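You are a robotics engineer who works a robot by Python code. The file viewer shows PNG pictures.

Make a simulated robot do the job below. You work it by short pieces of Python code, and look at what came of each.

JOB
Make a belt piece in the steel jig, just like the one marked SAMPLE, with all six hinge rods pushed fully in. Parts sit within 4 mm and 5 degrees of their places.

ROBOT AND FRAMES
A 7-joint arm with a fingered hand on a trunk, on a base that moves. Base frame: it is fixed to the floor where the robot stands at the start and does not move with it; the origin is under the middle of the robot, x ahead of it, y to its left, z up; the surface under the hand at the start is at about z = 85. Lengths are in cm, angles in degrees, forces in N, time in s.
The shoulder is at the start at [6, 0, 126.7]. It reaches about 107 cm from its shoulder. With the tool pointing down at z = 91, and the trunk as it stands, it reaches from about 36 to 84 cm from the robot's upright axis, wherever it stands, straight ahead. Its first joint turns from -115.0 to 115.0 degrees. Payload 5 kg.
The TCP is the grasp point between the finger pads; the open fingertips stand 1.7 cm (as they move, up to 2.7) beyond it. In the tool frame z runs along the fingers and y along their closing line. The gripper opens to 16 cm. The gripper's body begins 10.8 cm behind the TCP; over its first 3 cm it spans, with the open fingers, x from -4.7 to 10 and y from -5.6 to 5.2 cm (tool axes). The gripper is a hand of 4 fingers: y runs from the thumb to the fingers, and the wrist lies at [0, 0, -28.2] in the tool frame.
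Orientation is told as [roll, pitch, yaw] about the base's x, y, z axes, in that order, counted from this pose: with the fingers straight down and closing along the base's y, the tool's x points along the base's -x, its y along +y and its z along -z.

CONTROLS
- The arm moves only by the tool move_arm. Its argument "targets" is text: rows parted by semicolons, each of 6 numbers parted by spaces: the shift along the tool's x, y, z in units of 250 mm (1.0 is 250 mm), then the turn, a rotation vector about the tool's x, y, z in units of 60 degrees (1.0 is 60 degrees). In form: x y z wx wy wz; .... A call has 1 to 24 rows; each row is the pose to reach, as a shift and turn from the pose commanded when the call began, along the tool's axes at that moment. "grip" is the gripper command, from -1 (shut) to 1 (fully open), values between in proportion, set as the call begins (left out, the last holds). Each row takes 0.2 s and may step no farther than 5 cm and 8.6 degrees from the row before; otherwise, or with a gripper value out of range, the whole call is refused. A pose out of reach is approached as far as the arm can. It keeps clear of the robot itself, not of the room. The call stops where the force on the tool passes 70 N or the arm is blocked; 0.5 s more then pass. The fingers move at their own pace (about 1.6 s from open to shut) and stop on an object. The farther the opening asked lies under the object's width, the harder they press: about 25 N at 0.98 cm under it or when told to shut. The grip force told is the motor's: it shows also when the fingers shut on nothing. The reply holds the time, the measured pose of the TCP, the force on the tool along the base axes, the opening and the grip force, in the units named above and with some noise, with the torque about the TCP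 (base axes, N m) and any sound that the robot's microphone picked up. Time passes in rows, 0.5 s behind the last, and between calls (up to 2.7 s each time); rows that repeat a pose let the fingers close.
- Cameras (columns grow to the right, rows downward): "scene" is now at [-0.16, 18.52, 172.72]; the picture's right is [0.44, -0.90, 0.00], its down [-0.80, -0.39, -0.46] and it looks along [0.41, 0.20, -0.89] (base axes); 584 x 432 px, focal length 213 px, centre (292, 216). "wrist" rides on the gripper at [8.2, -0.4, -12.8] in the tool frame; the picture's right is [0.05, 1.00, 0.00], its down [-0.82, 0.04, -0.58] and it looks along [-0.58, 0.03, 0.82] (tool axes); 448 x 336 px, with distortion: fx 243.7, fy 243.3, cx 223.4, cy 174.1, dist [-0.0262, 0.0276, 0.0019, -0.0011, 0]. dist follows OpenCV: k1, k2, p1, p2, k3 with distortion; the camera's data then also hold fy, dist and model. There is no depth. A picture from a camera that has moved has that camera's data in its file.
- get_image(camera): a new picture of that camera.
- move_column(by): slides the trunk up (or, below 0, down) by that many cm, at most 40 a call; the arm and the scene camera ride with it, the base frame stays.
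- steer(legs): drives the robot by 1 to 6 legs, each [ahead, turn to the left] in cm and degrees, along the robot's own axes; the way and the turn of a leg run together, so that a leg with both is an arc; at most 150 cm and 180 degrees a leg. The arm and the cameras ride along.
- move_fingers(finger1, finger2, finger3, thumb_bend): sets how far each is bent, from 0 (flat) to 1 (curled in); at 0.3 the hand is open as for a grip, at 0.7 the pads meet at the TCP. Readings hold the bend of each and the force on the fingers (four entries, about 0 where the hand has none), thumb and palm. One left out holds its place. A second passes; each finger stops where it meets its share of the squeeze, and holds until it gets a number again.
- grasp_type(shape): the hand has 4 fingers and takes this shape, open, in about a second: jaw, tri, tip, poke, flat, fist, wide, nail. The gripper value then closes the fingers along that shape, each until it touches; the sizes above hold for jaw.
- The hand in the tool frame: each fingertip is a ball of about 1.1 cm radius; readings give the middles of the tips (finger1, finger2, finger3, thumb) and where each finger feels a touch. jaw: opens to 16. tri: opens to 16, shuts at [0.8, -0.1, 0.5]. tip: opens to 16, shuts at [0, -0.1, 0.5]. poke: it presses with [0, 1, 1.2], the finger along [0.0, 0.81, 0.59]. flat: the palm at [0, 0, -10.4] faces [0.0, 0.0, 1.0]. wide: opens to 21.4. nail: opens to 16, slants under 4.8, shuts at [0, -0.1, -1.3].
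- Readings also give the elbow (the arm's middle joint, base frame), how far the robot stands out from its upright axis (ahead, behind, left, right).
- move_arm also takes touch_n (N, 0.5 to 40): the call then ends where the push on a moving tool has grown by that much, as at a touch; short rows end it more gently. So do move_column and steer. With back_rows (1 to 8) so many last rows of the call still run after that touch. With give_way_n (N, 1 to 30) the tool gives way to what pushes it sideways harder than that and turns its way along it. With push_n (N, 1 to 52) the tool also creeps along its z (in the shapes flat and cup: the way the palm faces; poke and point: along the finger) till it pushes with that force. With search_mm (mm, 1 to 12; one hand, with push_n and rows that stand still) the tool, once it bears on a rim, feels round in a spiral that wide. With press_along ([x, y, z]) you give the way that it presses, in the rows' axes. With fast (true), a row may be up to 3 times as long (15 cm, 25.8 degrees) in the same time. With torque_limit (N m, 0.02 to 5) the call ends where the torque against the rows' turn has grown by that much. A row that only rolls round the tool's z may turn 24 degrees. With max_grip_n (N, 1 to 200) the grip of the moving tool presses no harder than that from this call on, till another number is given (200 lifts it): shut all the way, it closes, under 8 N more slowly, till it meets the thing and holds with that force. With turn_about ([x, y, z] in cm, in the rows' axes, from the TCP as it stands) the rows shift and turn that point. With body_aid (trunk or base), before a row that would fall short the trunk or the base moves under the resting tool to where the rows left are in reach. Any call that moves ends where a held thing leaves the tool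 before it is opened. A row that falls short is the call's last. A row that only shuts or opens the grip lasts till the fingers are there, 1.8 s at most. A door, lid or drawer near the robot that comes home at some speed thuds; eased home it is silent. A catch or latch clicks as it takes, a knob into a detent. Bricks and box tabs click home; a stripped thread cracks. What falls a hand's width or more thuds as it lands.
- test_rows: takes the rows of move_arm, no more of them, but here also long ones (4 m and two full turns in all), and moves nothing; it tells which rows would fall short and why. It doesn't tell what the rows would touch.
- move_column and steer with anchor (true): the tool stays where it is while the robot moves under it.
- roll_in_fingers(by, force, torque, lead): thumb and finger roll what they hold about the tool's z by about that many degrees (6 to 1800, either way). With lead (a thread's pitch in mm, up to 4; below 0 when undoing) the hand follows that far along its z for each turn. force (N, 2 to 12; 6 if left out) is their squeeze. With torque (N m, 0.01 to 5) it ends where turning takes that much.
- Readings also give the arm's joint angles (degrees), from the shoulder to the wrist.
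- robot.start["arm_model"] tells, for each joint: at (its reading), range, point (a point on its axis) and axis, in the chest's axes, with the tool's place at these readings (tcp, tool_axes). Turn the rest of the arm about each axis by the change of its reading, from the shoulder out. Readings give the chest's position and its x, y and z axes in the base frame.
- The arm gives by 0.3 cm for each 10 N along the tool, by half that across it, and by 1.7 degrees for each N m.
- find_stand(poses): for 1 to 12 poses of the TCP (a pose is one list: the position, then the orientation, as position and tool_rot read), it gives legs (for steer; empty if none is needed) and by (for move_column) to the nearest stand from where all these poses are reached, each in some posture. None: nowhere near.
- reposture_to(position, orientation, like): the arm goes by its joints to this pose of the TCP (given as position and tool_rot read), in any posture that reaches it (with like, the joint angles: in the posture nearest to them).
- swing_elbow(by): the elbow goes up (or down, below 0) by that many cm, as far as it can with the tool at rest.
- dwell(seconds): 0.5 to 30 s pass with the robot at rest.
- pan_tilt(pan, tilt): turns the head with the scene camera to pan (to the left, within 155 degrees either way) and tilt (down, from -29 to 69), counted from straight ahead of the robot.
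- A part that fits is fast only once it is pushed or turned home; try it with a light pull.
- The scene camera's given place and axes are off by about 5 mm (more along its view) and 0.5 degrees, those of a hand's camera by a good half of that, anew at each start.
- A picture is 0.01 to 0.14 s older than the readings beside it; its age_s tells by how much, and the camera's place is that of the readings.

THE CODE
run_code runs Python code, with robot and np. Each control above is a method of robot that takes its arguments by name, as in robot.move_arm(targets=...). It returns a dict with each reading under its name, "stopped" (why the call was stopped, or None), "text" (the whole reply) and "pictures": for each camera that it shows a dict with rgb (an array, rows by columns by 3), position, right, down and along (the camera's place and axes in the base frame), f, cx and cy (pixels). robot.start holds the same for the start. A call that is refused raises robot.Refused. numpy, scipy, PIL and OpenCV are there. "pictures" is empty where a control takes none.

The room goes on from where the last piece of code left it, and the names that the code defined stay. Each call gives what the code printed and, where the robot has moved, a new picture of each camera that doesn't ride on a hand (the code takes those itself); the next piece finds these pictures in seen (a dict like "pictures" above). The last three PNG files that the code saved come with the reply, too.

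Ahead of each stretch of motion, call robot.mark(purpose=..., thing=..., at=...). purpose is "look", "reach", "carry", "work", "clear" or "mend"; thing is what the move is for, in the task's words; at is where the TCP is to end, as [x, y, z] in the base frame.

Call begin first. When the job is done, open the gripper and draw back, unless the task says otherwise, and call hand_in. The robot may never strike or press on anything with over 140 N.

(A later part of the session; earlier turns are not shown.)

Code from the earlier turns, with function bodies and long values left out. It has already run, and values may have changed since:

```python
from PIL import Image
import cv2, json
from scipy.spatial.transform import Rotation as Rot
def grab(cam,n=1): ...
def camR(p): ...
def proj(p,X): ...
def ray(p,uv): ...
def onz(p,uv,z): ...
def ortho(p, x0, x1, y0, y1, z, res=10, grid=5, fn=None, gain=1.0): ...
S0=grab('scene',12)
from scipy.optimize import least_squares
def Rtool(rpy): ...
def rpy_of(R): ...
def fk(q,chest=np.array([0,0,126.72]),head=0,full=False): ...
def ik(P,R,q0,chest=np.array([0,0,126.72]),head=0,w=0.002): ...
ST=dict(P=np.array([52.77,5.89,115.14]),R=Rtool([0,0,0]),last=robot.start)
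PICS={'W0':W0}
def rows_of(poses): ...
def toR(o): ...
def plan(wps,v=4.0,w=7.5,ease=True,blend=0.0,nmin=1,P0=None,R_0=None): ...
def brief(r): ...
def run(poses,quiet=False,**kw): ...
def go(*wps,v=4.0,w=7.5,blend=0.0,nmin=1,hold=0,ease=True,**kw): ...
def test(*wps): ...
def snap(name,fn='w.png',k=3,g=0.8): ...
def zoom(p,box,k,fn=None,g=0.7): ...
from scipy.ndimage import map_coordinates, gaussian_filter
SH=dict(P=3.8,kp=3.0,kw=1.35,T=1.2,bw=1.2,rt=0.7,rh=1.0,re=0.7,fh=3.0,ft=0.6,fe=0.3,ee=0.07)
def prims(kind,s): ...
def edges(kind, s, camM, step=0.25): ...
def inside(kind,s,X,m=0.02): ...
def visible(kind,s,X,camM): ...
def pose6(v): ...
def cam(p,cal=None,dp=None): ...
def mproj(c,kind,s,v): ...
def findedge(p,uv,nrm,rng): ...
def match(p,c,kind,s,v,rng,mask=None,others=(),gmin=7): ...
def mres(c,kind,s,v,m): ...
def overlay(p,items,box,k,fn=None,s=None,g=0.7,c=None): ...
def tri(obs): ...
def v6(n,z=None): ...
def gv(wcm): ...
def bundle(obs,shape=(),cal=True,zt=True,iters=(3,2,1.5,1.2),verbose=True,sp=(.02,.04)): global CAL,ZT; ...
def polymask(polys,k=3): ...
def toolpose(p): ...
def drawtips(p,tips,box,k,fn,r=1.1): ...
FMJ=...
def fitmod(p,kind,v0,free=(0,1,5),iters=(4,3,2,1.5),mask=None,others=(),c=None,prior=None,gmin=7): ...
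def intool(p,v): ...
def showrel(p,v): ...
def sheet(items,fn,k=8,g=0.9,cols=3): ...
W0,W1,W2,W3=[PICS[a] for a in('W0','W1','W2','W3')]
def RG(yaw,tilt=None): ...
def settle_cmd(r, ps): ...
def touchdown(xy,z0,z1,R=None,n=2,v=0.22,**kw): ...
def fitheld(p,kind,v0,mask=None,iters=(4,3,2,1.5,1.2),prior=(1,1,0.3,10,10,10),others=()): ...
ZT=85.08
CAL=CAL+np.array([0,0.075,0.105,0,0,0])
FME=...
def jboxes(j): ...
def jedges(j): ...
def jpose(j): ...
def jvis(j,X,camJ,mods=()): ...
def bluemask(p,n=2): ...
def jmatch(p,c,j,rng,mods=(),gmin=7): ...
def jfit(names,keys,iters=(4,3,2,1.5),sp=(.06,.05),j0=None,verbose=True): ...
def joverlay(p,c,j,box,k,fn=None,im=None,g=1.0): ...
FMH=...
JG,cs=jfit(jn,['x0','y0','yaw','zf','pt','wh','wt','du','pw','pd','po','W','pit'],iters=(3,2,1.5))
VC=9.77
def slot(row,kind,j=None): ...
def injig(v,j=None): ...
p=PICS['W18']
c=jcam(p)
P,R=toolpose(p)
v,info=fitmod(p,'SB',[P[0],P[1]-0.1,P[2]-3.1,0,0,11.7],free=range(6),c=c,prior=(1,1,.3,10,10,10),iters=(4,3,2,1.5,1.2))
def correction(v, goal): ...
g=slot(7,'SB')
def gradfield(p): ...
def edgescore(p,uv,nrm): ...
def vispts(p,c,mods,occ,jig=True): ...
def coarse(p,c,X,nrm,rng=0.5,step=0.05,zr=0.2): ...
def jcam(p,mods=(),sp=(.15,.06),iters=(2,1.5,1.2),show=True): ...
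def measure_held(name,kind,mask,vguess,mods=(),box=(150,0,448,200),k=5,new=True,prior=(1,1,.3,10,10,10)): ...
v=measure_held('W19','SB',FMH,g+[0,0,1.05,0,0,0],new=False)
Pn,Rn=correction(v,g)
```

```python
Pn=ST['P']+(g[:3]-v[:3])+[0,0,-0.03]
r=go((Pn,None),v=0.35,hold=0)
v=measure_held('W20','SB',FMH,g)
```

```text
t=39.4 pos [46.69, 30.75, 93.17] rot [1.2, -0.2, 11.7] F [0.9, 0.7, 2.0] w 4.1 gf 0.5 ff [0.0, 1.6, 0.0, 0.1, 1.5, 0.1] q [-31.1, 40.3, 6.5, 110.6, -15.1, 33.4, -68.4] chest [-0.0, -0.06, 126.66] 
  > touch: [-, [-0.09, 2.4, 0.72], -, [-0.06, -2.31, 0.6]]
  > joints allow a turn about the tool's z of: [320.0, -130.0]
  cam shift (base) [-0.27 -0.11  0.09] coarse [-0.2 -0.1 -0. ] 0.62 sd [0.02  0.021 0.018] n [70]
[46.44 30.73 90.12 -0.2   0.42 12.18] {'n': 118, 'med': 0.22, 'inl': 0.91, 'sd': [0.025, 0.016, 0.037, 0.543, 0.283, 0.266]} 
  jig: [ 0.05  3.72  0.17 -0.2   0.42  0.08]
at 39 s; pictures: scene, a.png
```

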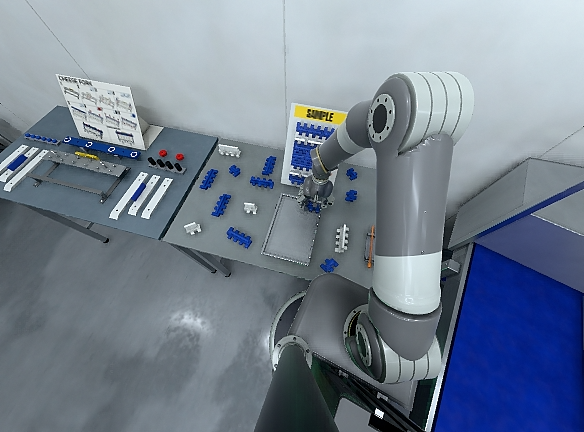

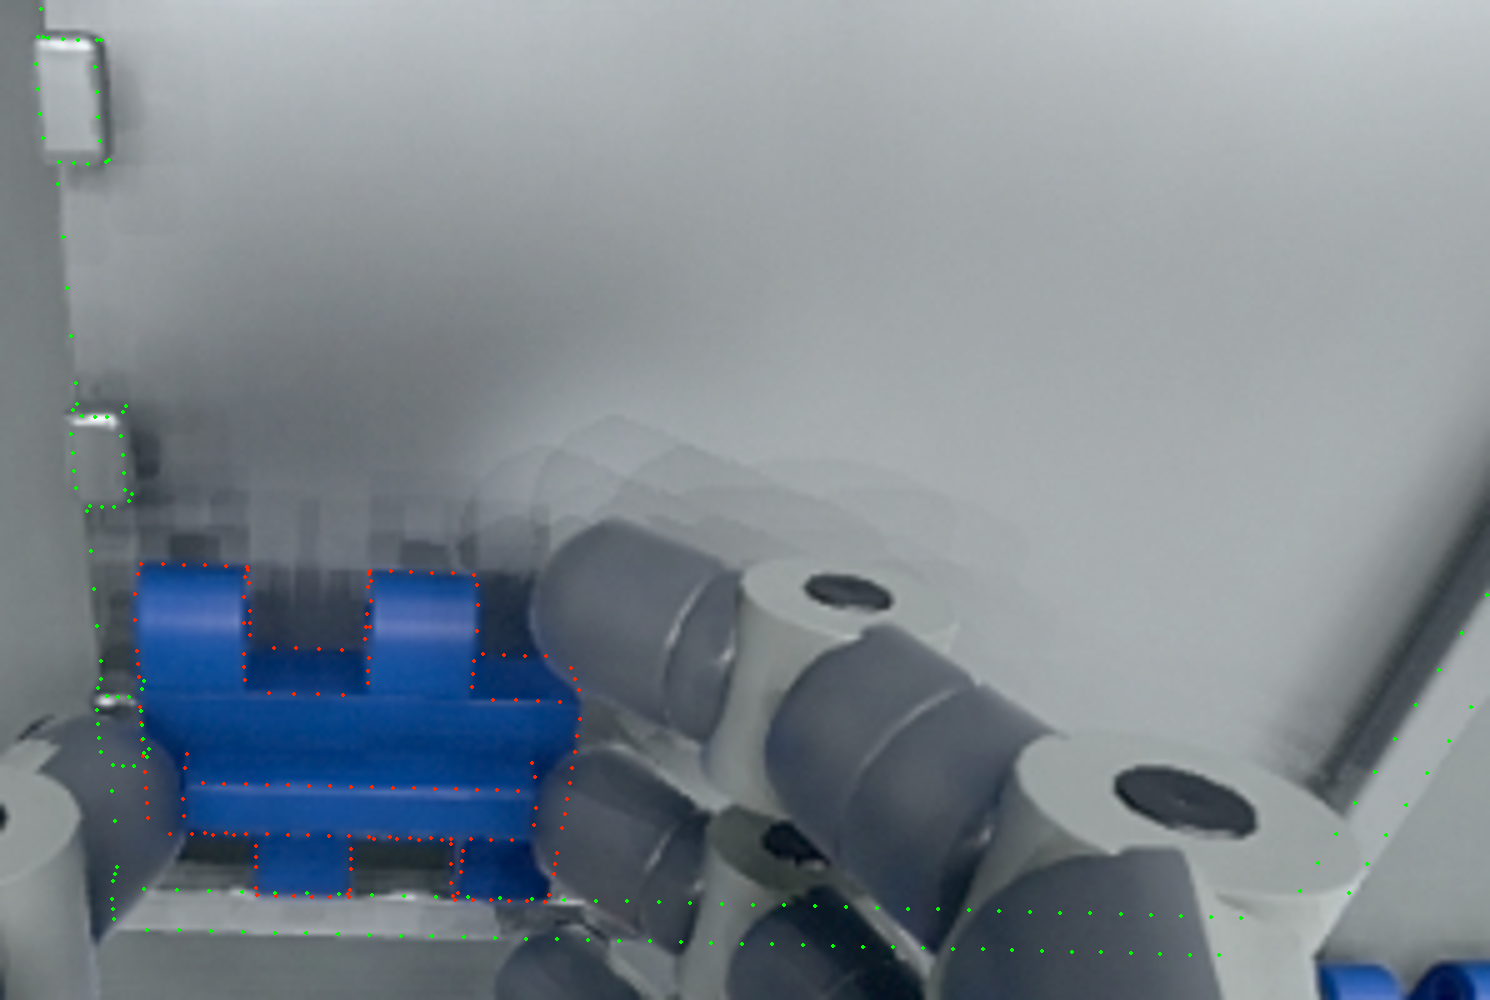

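```python
JG['zf']+=0.1; JG['wh']-=0.1; JG['pt']+=0.1
PLACED={}
def mods(): return [(k[:2],v) for k,v in PLACED.values()] if False else [(kv[0],kv[1]) for kv in PLACED.values()]
def release(w,up=3.0):
    P0=ST['P'].copy()
    ps=[(P0+[0,0,dz],ST['R']) for dz in (0.0,0.03,0.08,0.5,1.4,up-0.5,up)]
    return run(ps,grip=gv(w))
def check_placed(name,key,kind,mask,vguess,box=(150,0,448,200),k=5,new=True,refit=()):
    p=snap(name,None) if new else PICS[name]; p['mask']=mask; vguess=np.array(vguess,float); p['occ']=[(kind,vguess)]
    oth=[kv for kk,kv in PLACED.items() if kk!=key]
    c=jcam(p,oth); vguess[2]=JG['zf']; vguess[3:5]=0
    v,info=fitmod(p,kind,vguess,free=(0,1,2,5),c=c,iters=(3,2,1.5,1.2),others=oth,prior=(1,1,0.05,10))
    print(key,info,'jig:',injig(v).round(2),'goal',injig(slot(key[0],kind)).round(2)[:2])
    v[2]=JG['zf']; PLACED[key]=(kind,v); p['c']=c; p['mods']=list(PLACED.values())
    im=overlay(p,list(PLACED.values()),box,k,None,g=0.65,c=c); joverlay(p,c,JG,box,k,'a.png',im=im)
    return v
robot.mark(purpose='clear',thing='short blue module in row 7',at=(ST['P']+[0,0,3]).round(1).tolist())
r=release(5.8)
v=check_placed('W21',(7,'S'),'SB',FME,v)
```

```text
t=42.0 pos [46.62, 30.79, 96.04] rot [1.2, -0.2, 11.7] F [0.0, -0.2, 0.0] w 5.62 gf 0.0 ff [0.1, 0.1, 0.0, 0.0, 0.1, 0.0] q [-30.7, 36.8, 7.1, 111.1, -15.7, 36.9, -69.5] chest [0.01, -0.06, 126.65] 
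  > joints allow a turn about the tool's z of: [330.0, -130.0]
  cam shift (base) [-0.15 -0.18  0.06] coarse [-0.1  -0.15 -0.  ] 0.66 sd [0.023 0.022 0.019] n [99]
(7, 'S') {'n': 145, 'med': 0.2, 'inl': 0.9, 'sd': [0.015, 0.007, 0.029, 0.144]} jig: [ 0.08  3.7   0.02  0.    0.   -0.13] goal [-0.    3.77]
at 42 s; pictures: scene, a.png
```

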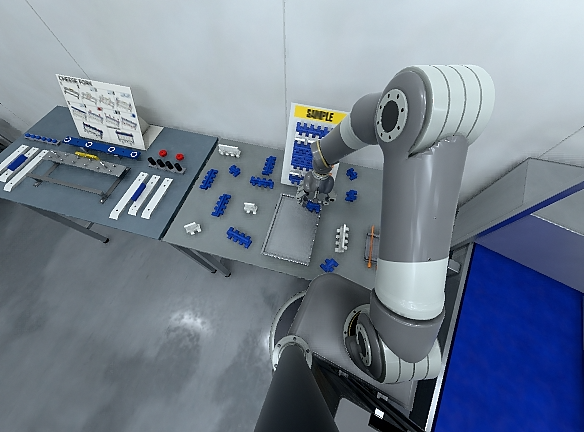

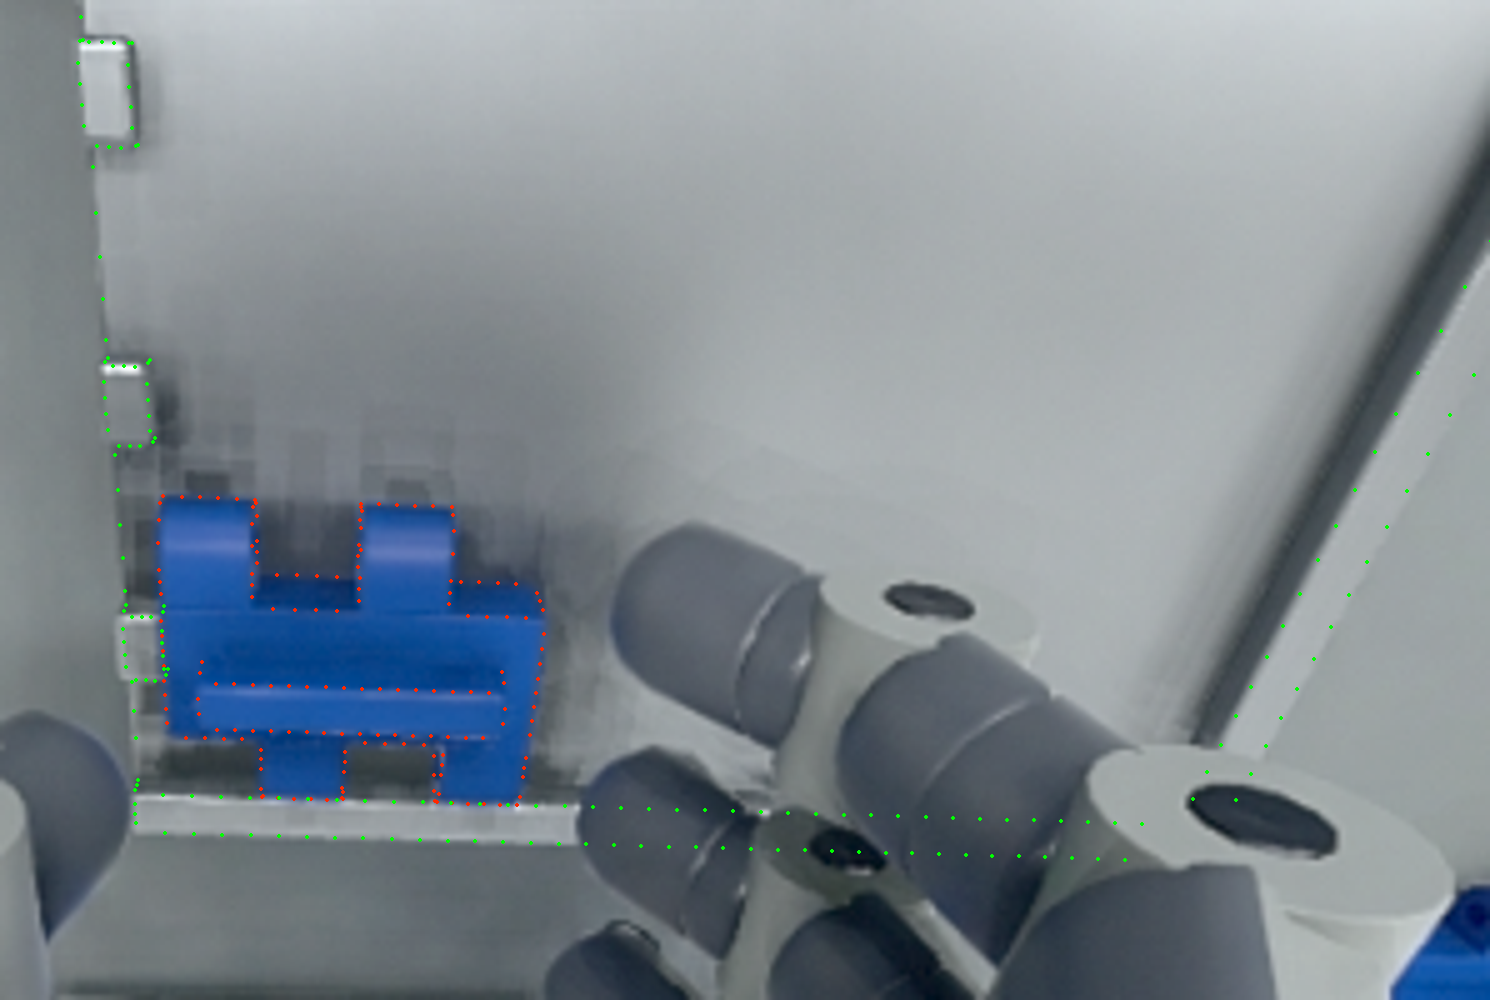

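```python
tJ,RJ=jpose(JG)
def toJ(X): return RJ.T@(np.asarray(X)-tJ)
def onplane(p,uv,P0,n):
    c=cam(p); d=ray(c,uv); return c['position']+d*((P0-c['position'])@n)/(d@n)
B0=np.array([60.24,26.32,85.6]); print('corner',toJ(B0).round(1))
for p,uv in [(S0,(351.8,112.8)),(W1,(175,318)),(W1,(200,258))]: print(toJ(onplane(p,uv,B0,RJ[:,1])).round(1),onplane(p,uv,B0,RJ[:,1]).round(1))
print('left bottom',toJ(onz(S0,(281,183),85.5)).round(1),'right bottom',toJ(onz(S0,(331.5,194),85.5)).round(1))
print('support',toJ(onz(cam(W1),(178,238),ZT)).round(1),toJ(onz(cam(W1),(227,207),ZT)).round(1))
print('table far edge',toJ(onz(cam(W1),(60,162),ZT)).round(1),toJ(onz(cam(W0),(153,220),ZT)).round(1))
print({k:toJ(v6(k)[:3]).round(1) for k in ('SB2','SB3','LW2')})
```

```text
corner [12.6 -3.5 -4.5]
[29.8 -3.5 26.7] [ 77.   29.9 116.7]
[25.8 -3.5 14.9] [ 73.1  29.1 104.9]
[21.8 -3.5  7. ] [69.2 28.2 97. ]
left bottom [12.1 22.1 -4.6] right bottom [11.7 -3.5 -4.6]
support [32.9 -0.5 -5. ] [18.6 -0.5 -5. ]
table far edge [ 33.7 -27.8  -5. ] [ 34.1 -44.9  -5. ]
{'SB2': array([ 27.1, -11.5,  -5. ]), 'SB3': array([ 13.8, -12.9,  -5. ]), 'LW2': array([-10.1, -11.7,  -5. ])}
at 42 s; pictures: none, as the robot has not moved
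```

```python
def cmdcam(p):
    # the same picture with the camera pose that the commanded TCP position implies
    return p
def look_part(name,kind,vguess,mask,box=(120,60,330,200),k=7,rng=0.8):
    p=snap(name,None); p['mask']=mask; c=cam(p); v0=np.array(vguess,float)
    X,nrm=vispts(p,c,[(kind,v0)],[],jig=False); d,sc=coarse(p,c,X,nrm,rng=rng,zr=0); v0[:3]+=d
    v,info=fitmod(p,kind,v0,free=(0,1,2,5),c=c,iters=(4,3,2,1.5,1.2),prior=(2,2,0.15,20))
    print(v.round(2),info,'rel',(v[:3]-toolpose(p)[0]).round(2))
    overlay(p,[(kind,v)],box,k,'a.png',g=0.65,c=c)
    Image.fromarray(p['rgb']).resize((896,672),Image.BICUBIC).save('w.png')
    return v,v[:3]-toolpose(p)[0],info
robot.mark(purpose='reach',thing='second short blue module',at=[63.36,17.38,88.05])
r=go(((57,20,95),RG(70,-1.2)),((63.4,17.35,90.5),RG(103.1,-1.2)),blend=1.5)
v,d,info=look_part('W22','SB',v6('SB3'),FME)
```

```text
t=45.2 pos [63.44, 17.42, 90.4] rot [1.6, 0.4, 103.3] F [0.0, 0.0, 0.4] w 5.62 gf 0.0 ff [0.0, 0.1, 0.0, 0.1, 0.1, 0.1] q [0.0, 55.8, 24.2, 88.5, -43.1, 51.1, -169.6] chest [0.04, -0.06, 126.65] 
  > joints allow a turn about the tool's z of: [360.0, -10.0]
[ 63.37  17.36  84.97   0.     0.   103.19] {'n': 137, 'med': 0.27, 'inl': 0.82, 'sd': [0.009, 0.02, 0.036, 0.166]} rel [-0.09  0.08 -5.44]
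at 45 s; pictures: scene, a.png, w.png
```

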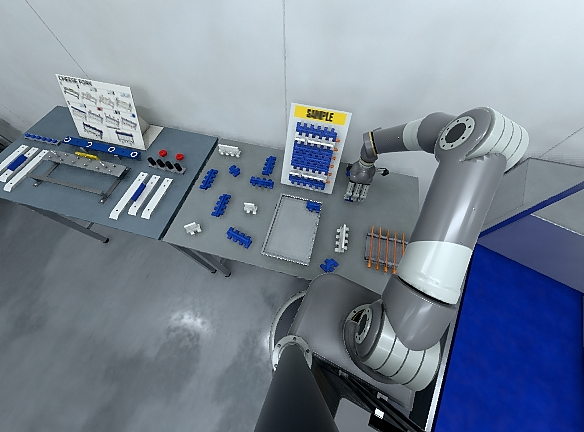

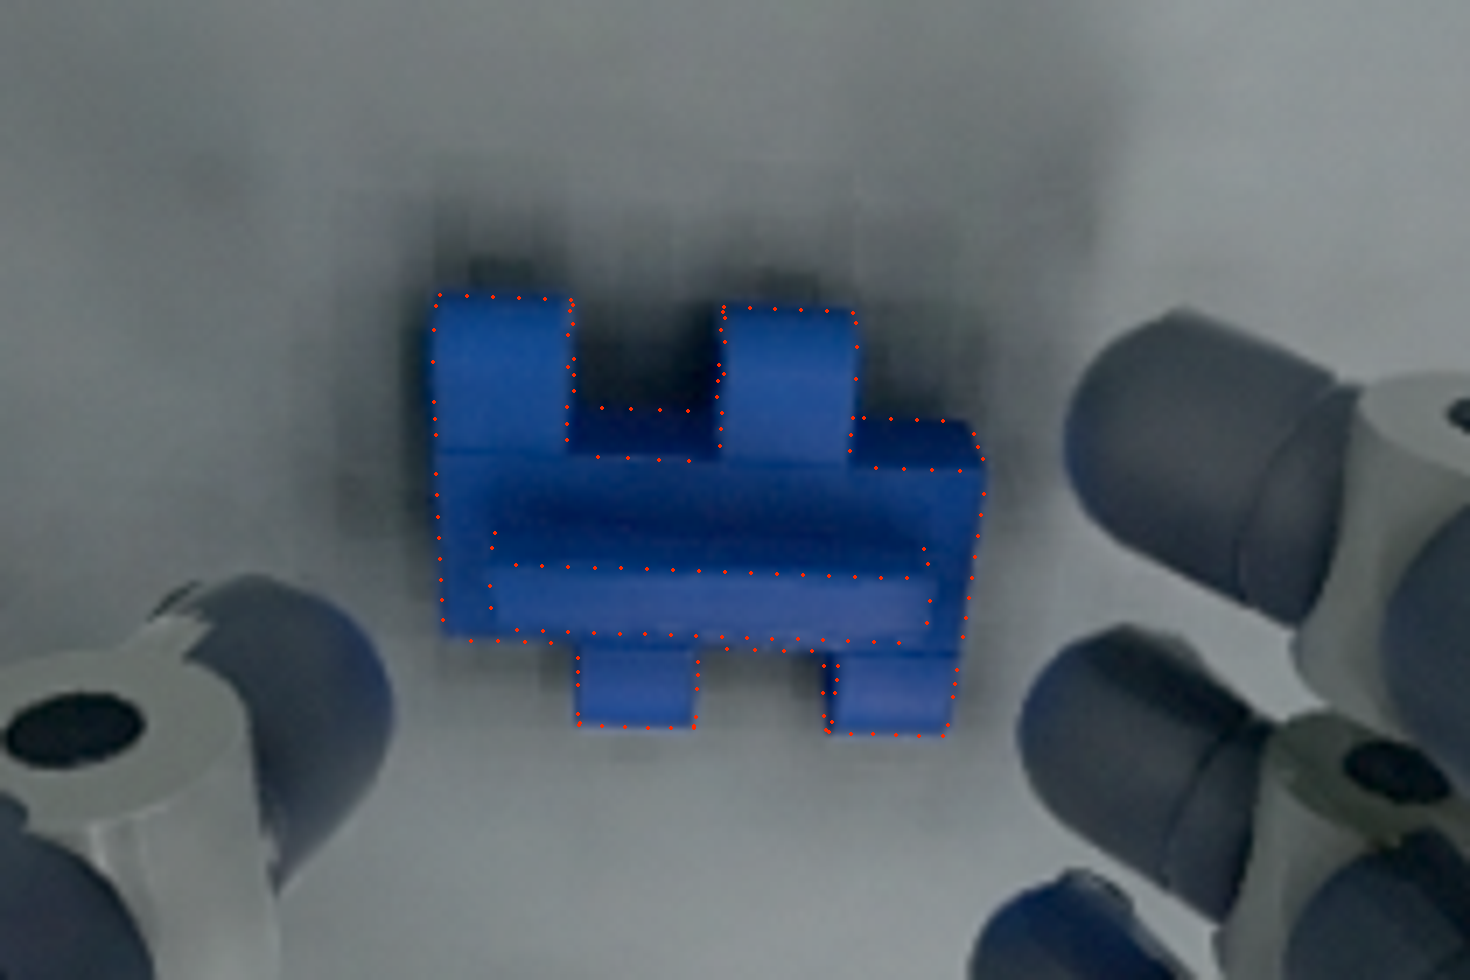

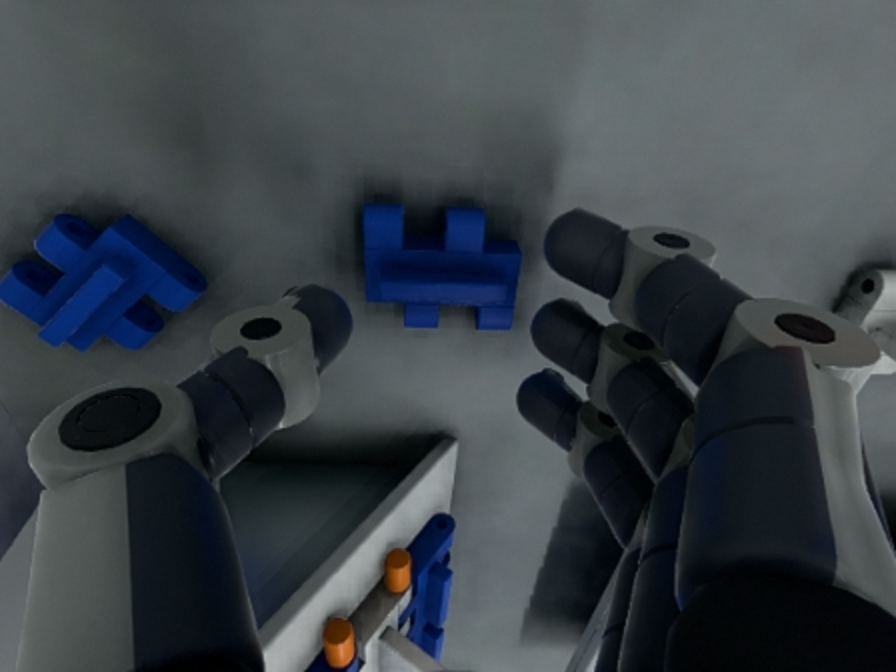

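```python
def grip_ends(v,d,yaw,w=4.1,h=2.92,tilt=-1.2,R=None):
    tg=ST['P']+d+[0,0,h]
    r=go((tg,RG(yaw,tilt) if R is None else R),v=0.9,quiet=True)
    r=run([(ST['P'],ST['R'])]*2,grip=gv(w),max_grip_n=12)
    return r
r=grip_ends(v,d,103.0)
p=snap('W23',None); p['mask']=FMH
vh,info=fitmod(p,'SB',v,free=range(6),prior=(1,1,.3,10,10,10)); print(vh.round(2),info); showrel(p,vh)
ff=r['finger forces']
if ff[1]>1 and ff[4]>1:
    g=slot(5,'SB')
    robot.mark(purpose='carry',thing='short blue module to row 5 of the jig',at=[round(g[0],1),round(g[1],1),93.1])
    P0=ST['P']; Rn=RG(11.8,-1.4)
    r=go(((P0[0],P0[1],91.5),None),((57,18,95.5),RG(80,-1.2)),((42,26,95.8),RG(18,-1.4)),((g[0]+0.2,g[1]-0.03,94.3),Rn),v=2.6,blend=1.3)
    v=measure_held('W24','SB',FMH,g+[0,0,1.1,0,0,0],list(PLACED.values()))
```

```text
t=47.9 pos [63.37, 17.53, 87.97] rot [1.5, 0.3, 103.2] F [0.5, -0.3, 0.0] w 4.15 gf 3.3 ff [0.0, 3.4, 0.1, 0.1, 3.6, 0.0] q [-0.6, 58.2, 23.4, 88.0, -43.6, 48.8, -168.0] chest [0.02, -0.07, 126.65] 
  > mean force: [0.04, 0.02, -0.07]
  > touch: [-, [0.07, 2.7, 0.72], -, [0.06, -2.18, 0.67]]
  > joints allow a turn about the tool's z of: [360.0, -10.0]
[ 63.18  17.24  85.05  -1.4   -0.23 102.69] {'n': 109, 'med': 0.25, 'inl': 0.8, 'sd': [0.011, 0.032, 0.045, 0.416, 0.325, 0.178]}
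in tool: pos [0.046 0.107 2.869] axis y_mod [-0.0074  0.9987  0.0509] z_mod [ 0.0068  0.051  -0.9987]
t=51.6 pos [39.08, 29.31, 94.22] rot [1.0, 0.2, 11.7] F [-0.2, -0.5, -0.4] w 4.11 gf 0.3 ff [0.0, 1.7, 0.0, 0.0, 1.9, 0.0] q [-34.0, 33.6, 7.7, 123.0, -15.4, 27.2, -60.4] chest [0.02, -0.05, 126.65] 
  > touch: [-, [0.01, 2.53, 0.67], -, [-0.03, -2.22, 0.55]]
  > joints allow a turn about the tool's z of: [320.0, -150.0]
  cam shift (base) [-0.12 -0.15 -0.02] coarse [-0.05 -0.1  -0.1 ] 0.58 sd [0.02  0.022 0.017] n [110, 125]
[ 3.885e+01  2.922e+01  9.125e+01  9.700e-01 -7.000e-02  1.215e+01] {'n': 120, 'med': 0.2, 'inl': 0.83, 'sd': [0.021, 0.01, 0.033, 0.414, 0.311, 0.156]} 
  jig: [-7.69  3.84  1.2   0.97 -0.07  0.05]
at 52 s; pictures: scene, a.png
```

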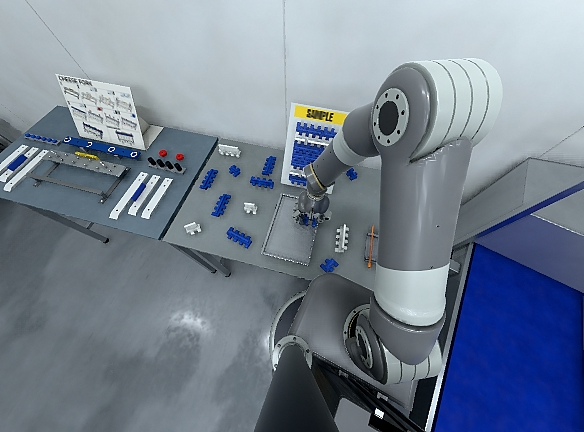

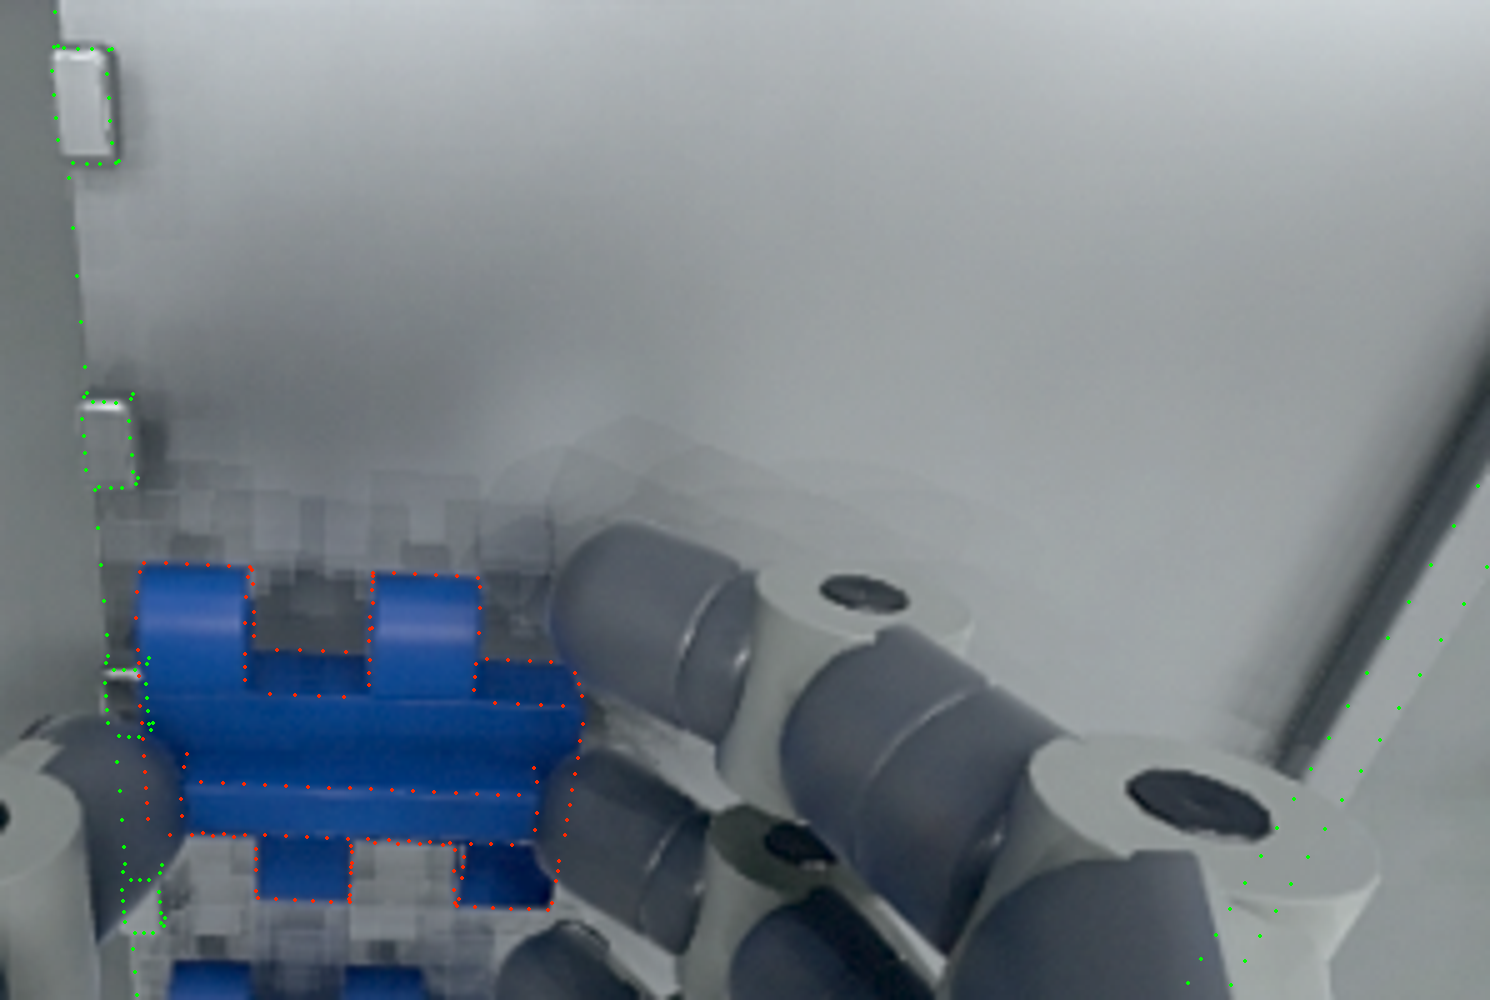

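```python
def set_down(v,g,extra=0.04,v_=0.35,rot=True):
    dy=(g[5]-v[5]+90)%180-90
    Rn=Rot.from_euler('z',dy if rot else 0,degrees=True).as_matrix()@ST['R']
    d=g[:3]-v[:3]; P0=ST['P'].copy()
    ps=[(P0+[d[0],d[1],-min(0.1,-d[2]/3)],Rn)]
    ps+=plan([(P0+d-[0,0,extra],Rn)],v=v_,ease=False,P0=ps[0][0],R_0=Rn)
    return run(ps)
def goal(row,kind,dv=0,du=0):
    g=slot(row,kind); g[:3]+=RJ@np.array([du,dv,0]); return g
g=goal(5,'SB',-0.02)
r=set_down(v,g)
v=measure_held('W25','SB',FMH,g,list(PLACED.values()))
e=injig(v)-injig(g); print(e.round(2))
if abs(e[2])<0.15 and np.hypot(e[0],e[1])<0.1:
    robot.mark(purpose='clear',thing='short blue module in row 5',at=(ST['P']+[0,0,3]).round(1).tolist())
    r=release(5.8)
    v=check_placed('W26',(5,'S'),'SB',FME,v,box=(150,0,448,260))
```

```text
t=52.9 pos [39.21, 29.11, 93.04] rot [1.0, 0.2, 11.8] F [-0.3, -0.5, -0.4] w 4.11 gf 0.1 ff [0.0, 1.9, 0.0, 0.0, 1.7, 0.0] q [-34.0, 35.1, 7.5, 122.9, -15.4, 25.6, -60.0] chest [0.02, -0.06, 126.65] 
  > touch: [-, [-0.07, 2.49, 0.62], -, [0.0, -2.3, 0.51]]
  > joints allow a turn about the tool's z of: [320.0, -150.0]
  cam shift (base) [-0.08 -0.25 -0.02] coarse [-0.1  -0.25 -0.  ] 0.57 sd [0.02  0.021 0.017] n [104, 127]
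[ 3.893e+01  2.906e+01  9.011e+01  4.000e-02 -1.700e-01  1.204e+01] {'n': 121, 'med': 0.2, 'inl': 0.88, 'sd': [0.026, 0.012, 0.038, 0.46, 0.324, 0.18]} 
  jig: [-7.64  3.66  0.06  0.04 -0.17 -0.06]
[-0.02 -0.09  0.06  0.04 -0.17 -0.06]
t=55.5 pos [39.37, 29.12, 96.01] rot [1.0, 0.1, 11.8] F [-0.2, -0.3, 0.6] w 5.79 gf 0.1 ff [0.0, 0.0, 0.0, 0.0, 0.1, 0.0] q [-32.8, 31.1, 8.7, 123.1, -15.8, 29.9, -61.9] chest [0.02, -0.06, 126.65] 
  > joints allow a turn about the tool's z of: [330.0, -140.0]
  cam shift (base) [-0.24 -0.2  -0.04] coarse [-0.2  -0.15 -0.1 ] 0.63 sd [0.022 0.023 0.018] n [146, 136]
(5, 'S') {'n': 145, 'med': 0.2, 'inl': 0.94, 'sd': [0.014, 0.006, 0.028, 0.14]} jig: [-7.63  3.66  0.01  0.    0.   -0.02] goal [-7.62  3.77]
at 55 s; pictures: scene, a.png
```

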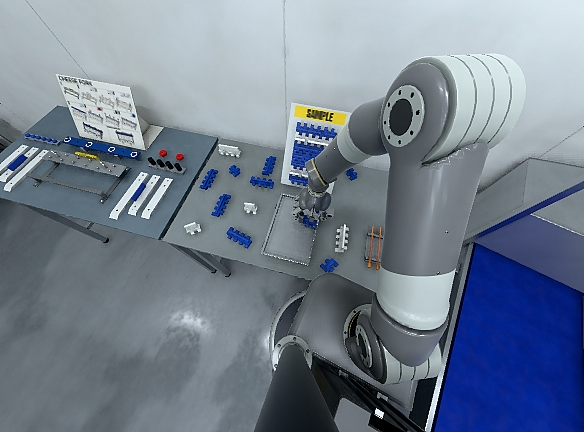

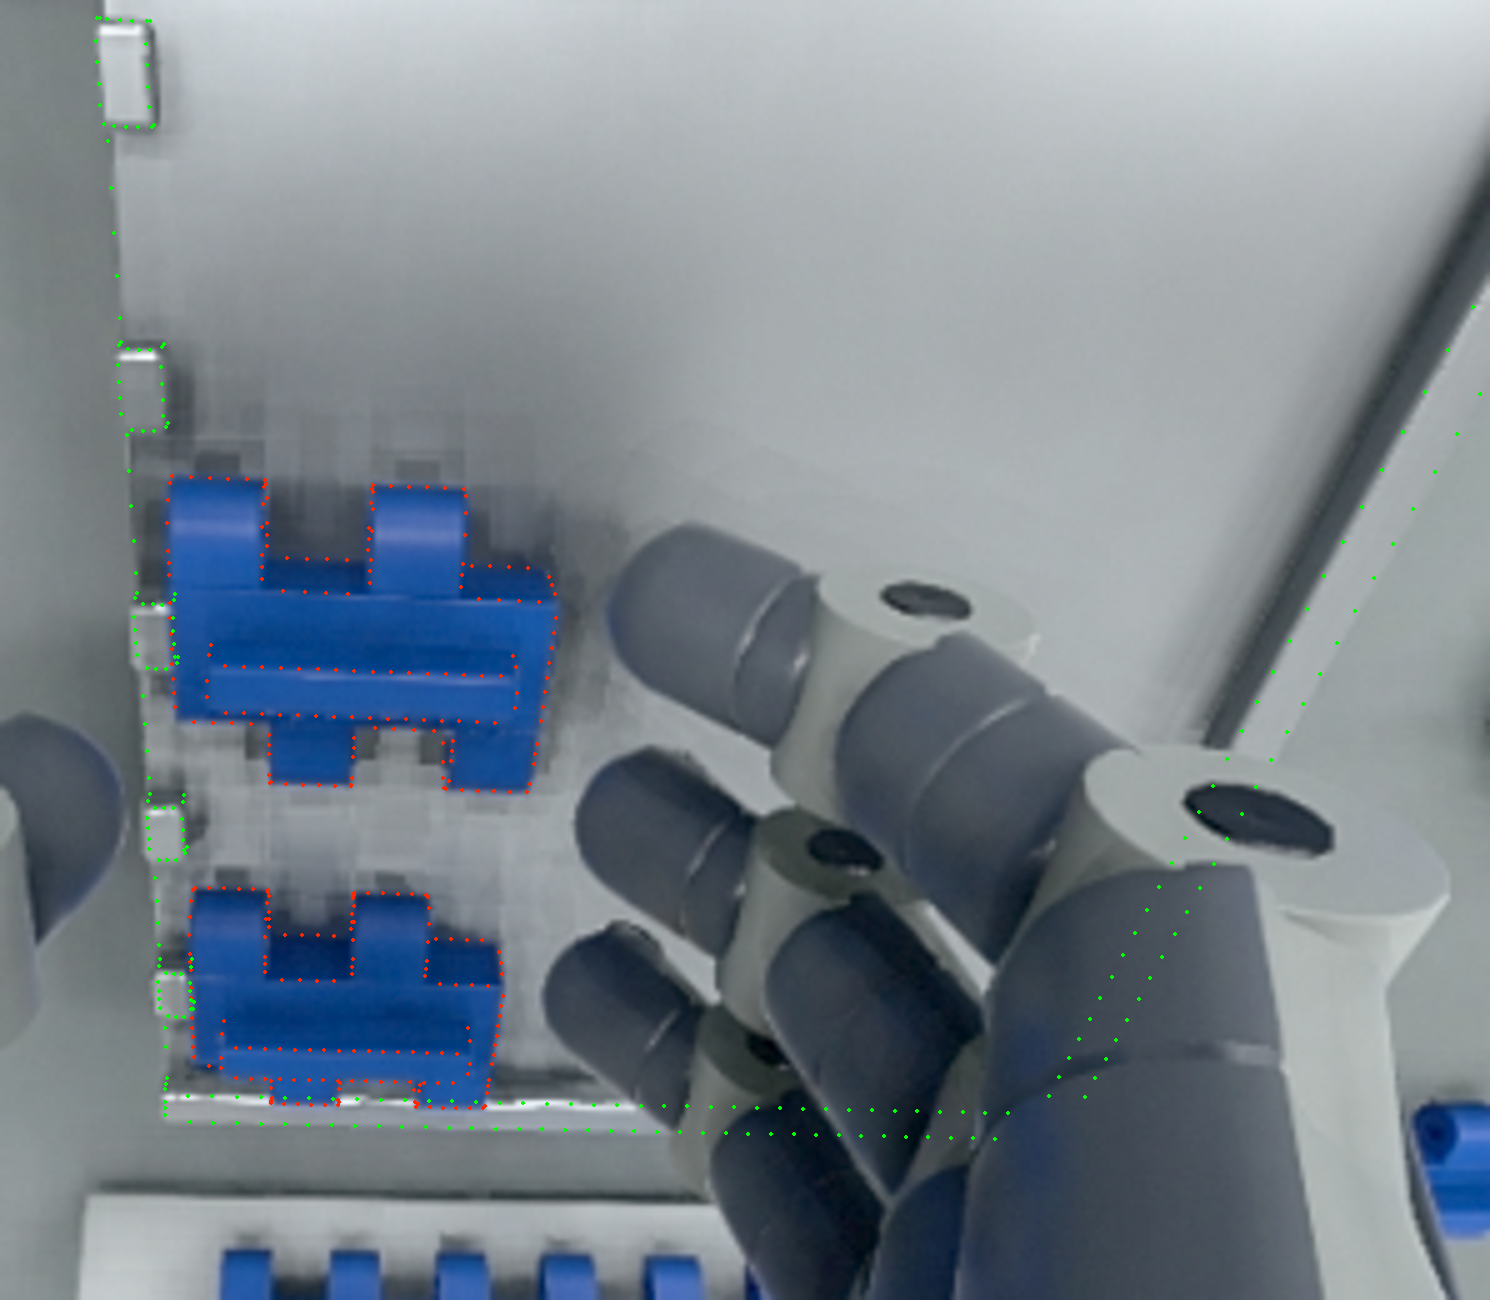

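```python
for uv in [(60,131),(105,127.5)]: print('floor line',toJ(onz(cam(W0),uv,0)).round(1))
zoom(W0,(30,90,170,240),7,'a.png',0.5)
def toolpt(p,uv,x):
    c=cam(p); P,R=toolpose(p); o=R.T@(c['position']-P); d=R.T@ray(c,uv); return (o+d*(x-o[0])/d[0]).round(1)
p=PICS['W16']
print('finger1 joints',toolpt(p,(336,120),4.15),toolpt(p,(402,163),4.25),'outer',toolpt(p,(358,126),4.15),toolpt(p,(441,175),4.25))
print('thumb joints',toolpt(p,(130,164),1.35),toolpt(p,(54,210),1.5),'outer',toolpt(p,(104,170),1.35),toolpt(p,(13,228),1.5))
S2=grab('scene',1); zoom(S2,(280,150,360,240),12,'b.png',0.8)
zoom(S0,(0,90,120,180),9,'c.png',0.8)
```

```text
floor line [  37.7 -123.1  -90.1]
floor line [ 39.8 -96.6 -90.1]
finger1 joints [ 4.2  5.5 -1.5] [ 4.2  6.4 -5.5] outer [ 4.2  6.4 -2.1] [ 4.2  7.3 -6.2]
thumb joints [ 1.3 -4.8 -2.1] [ 1.5 -6.7 -5.8] outer [ 1.3 -6.  -2.7] [ 1.5 -7.6 -6.8]
at 55 s; pictures: a.png, b.png, c.png
```

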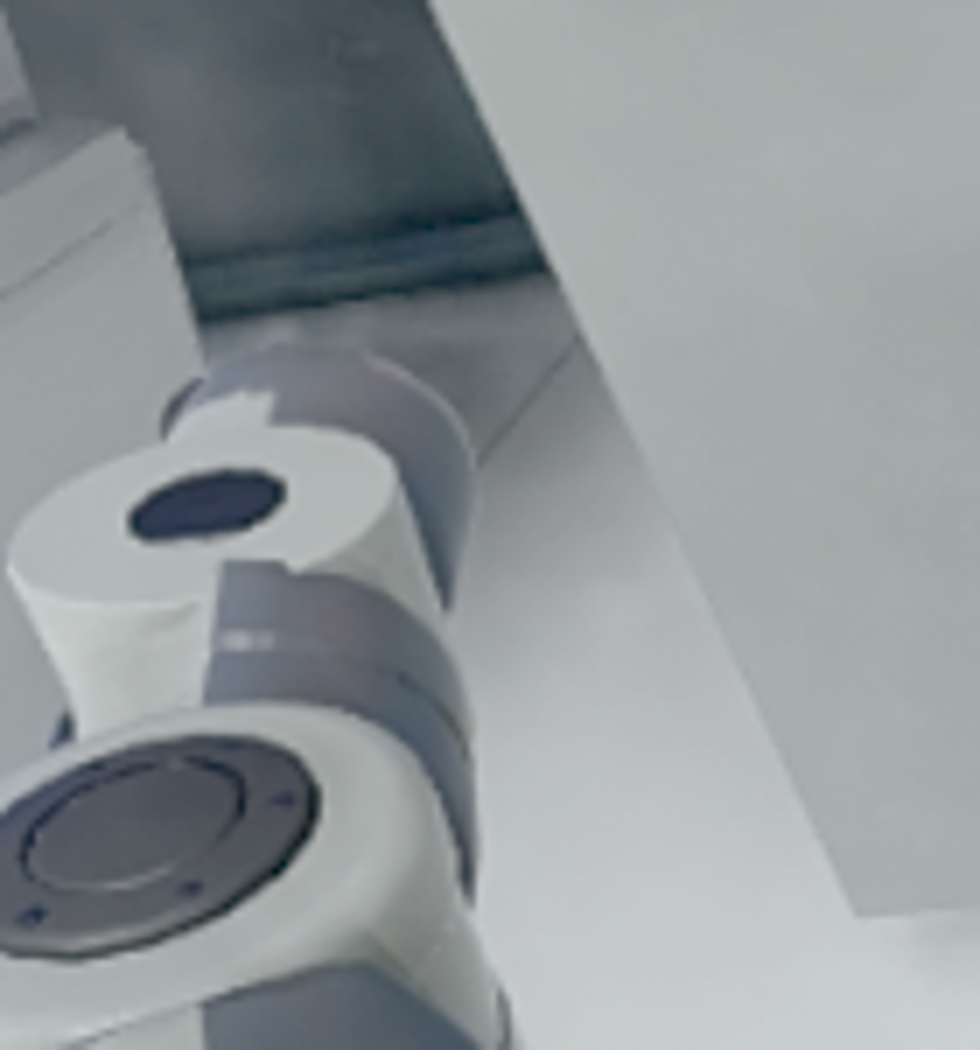

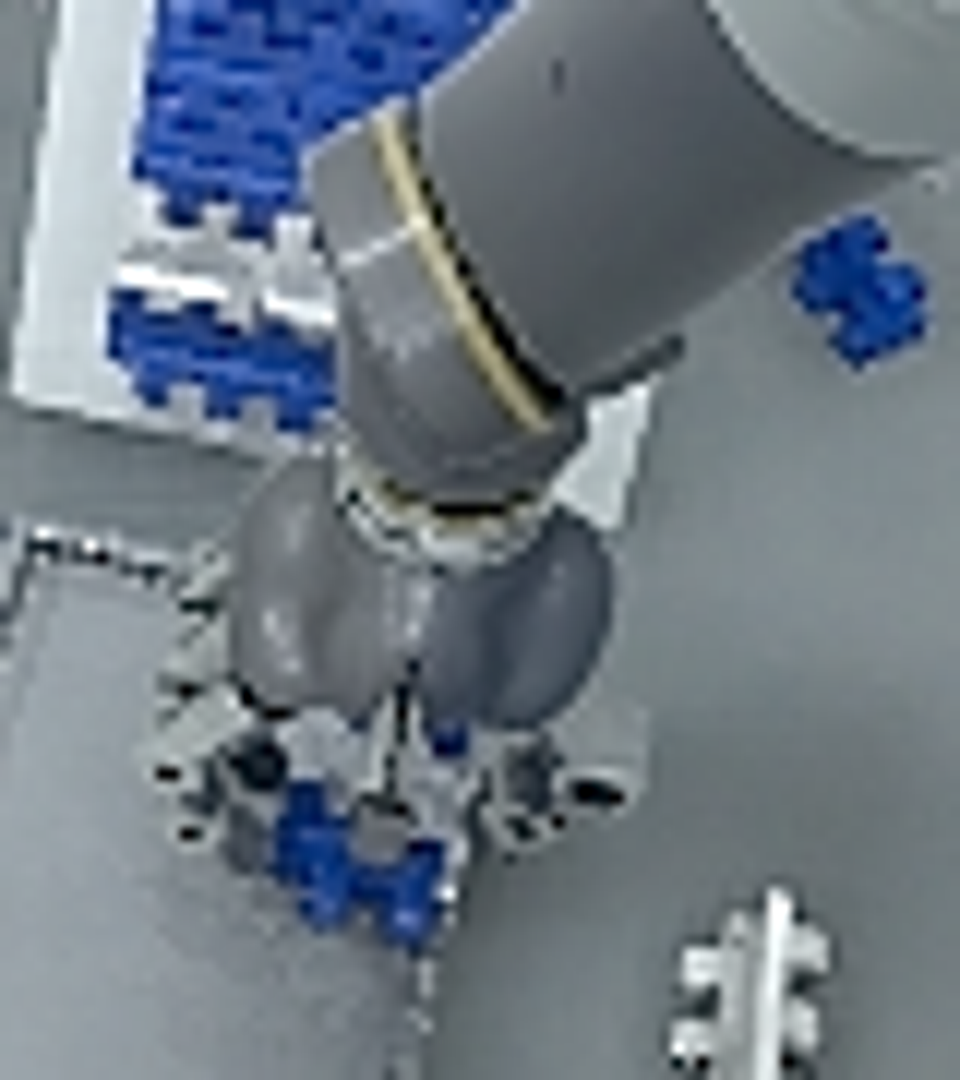

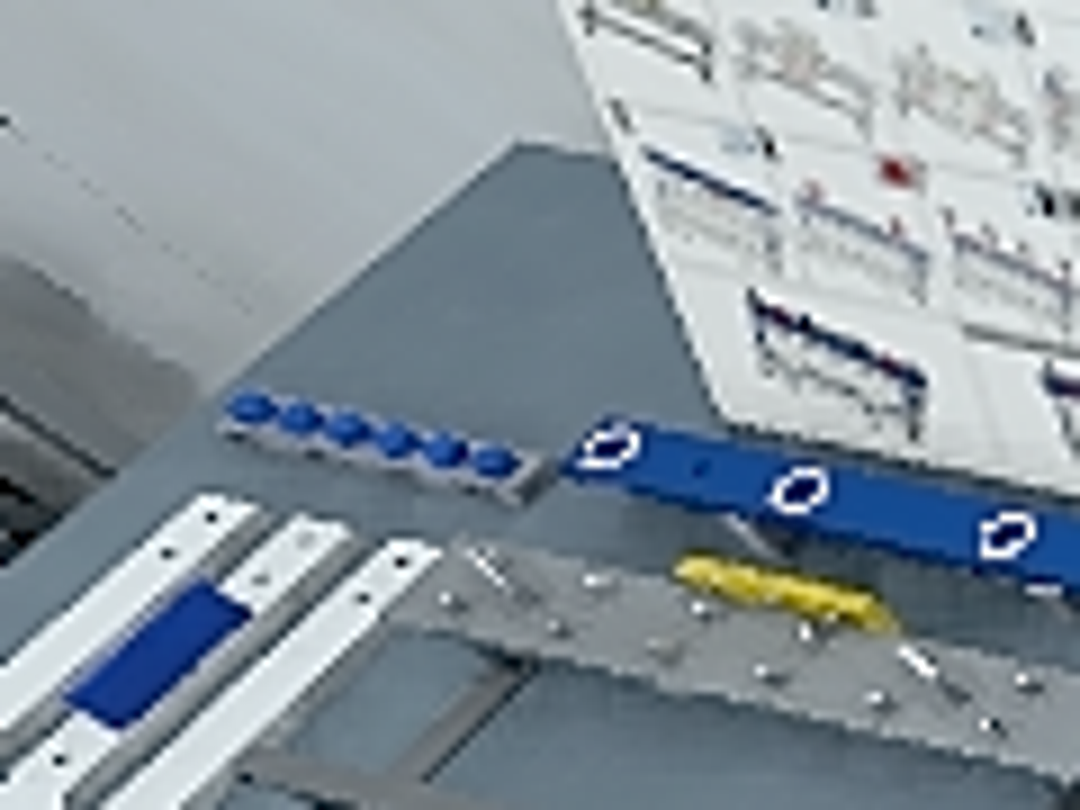

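```python
print([toJ(onz(cam(W0),uv,0)).round(1) for uv in [(58,127.3),(103,120)]])
def side_pose(v,yaw=None,tilt=-6.4,off=0.75):
    # TCP over the rib, shifted so that the thumb stands in the knuckle gap next to the middle
    yaw=v[5]+90 if yaw is None else yaw
    x=Rtool([0,0,yaw])[:,0]
    return v[:3]-off*x, RG(yaw,tilt)
vS=v6('SB2'); Pg,Rg=side_pose(vS,54.55); print(Pg,toJ(Pg))
via=tJ+RJ@np.array([12,-13,6.0]); hov=Pg+[0,0,5.4]
test((via,RG(45,-4)),(hov,Rg),(Pg+[0,0,3],Rg))
robot.mark(purpose='reach',thing='third short blue module',at=[round(Pg[0],1),round(Pg[1],1),88.1])
r=go((via,RG(45,-4)),(hov+RJ@np.array([-3,-0.5,1.2]),Rg),(hov,Rg),blend=1.0,v=3.5,grip=gv(1.6))
v,d,info=look_part('W27','SB',vS,FMJ)
```

```text
[array([  35.4, -123. ,  -90.1]), array([ 35.4, -95.7, -90.1])]
[76.47895179 22.12012466 85.08000498] [ 27.61591293 -10.98960156  -4.97156787]
every row is in reach
fingertips at the last pose, as now bent (base frame): [[71.6, 22.0, 87.8], [73.2, 24.5, 87.8], [75.0, 26.9, 87.8], [79.9, 19.8, 87.2]]
t=58.7 pos [76.63, 22.32, 90.4] rot [6.4, 0.4, 54.8] F [0.7, -0.5, 0.4] w 1.57 gf 0.0 ff [0.1, 0.0, 0.0, 0.0, 0.0, 0.0] q [-10.3, 78.7, 17.2, 36.2, -37.2, 83.8, -149.6] chest [0.01, -0.06, 126.68] 
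  > joints allow a turn about the tool's z of: [340.0, -20.0]
[ 76.06  21.36  85.07   0.     0.   144.44] {'n': 127, 'med': 0.2, 'inl': 0.94, 'sd': [0.008, 0.016, 0.044, 0.167]} rel [-0.4  -0.75 -5.29]
at 59 s; pictures: scene, a.png, w.png
```

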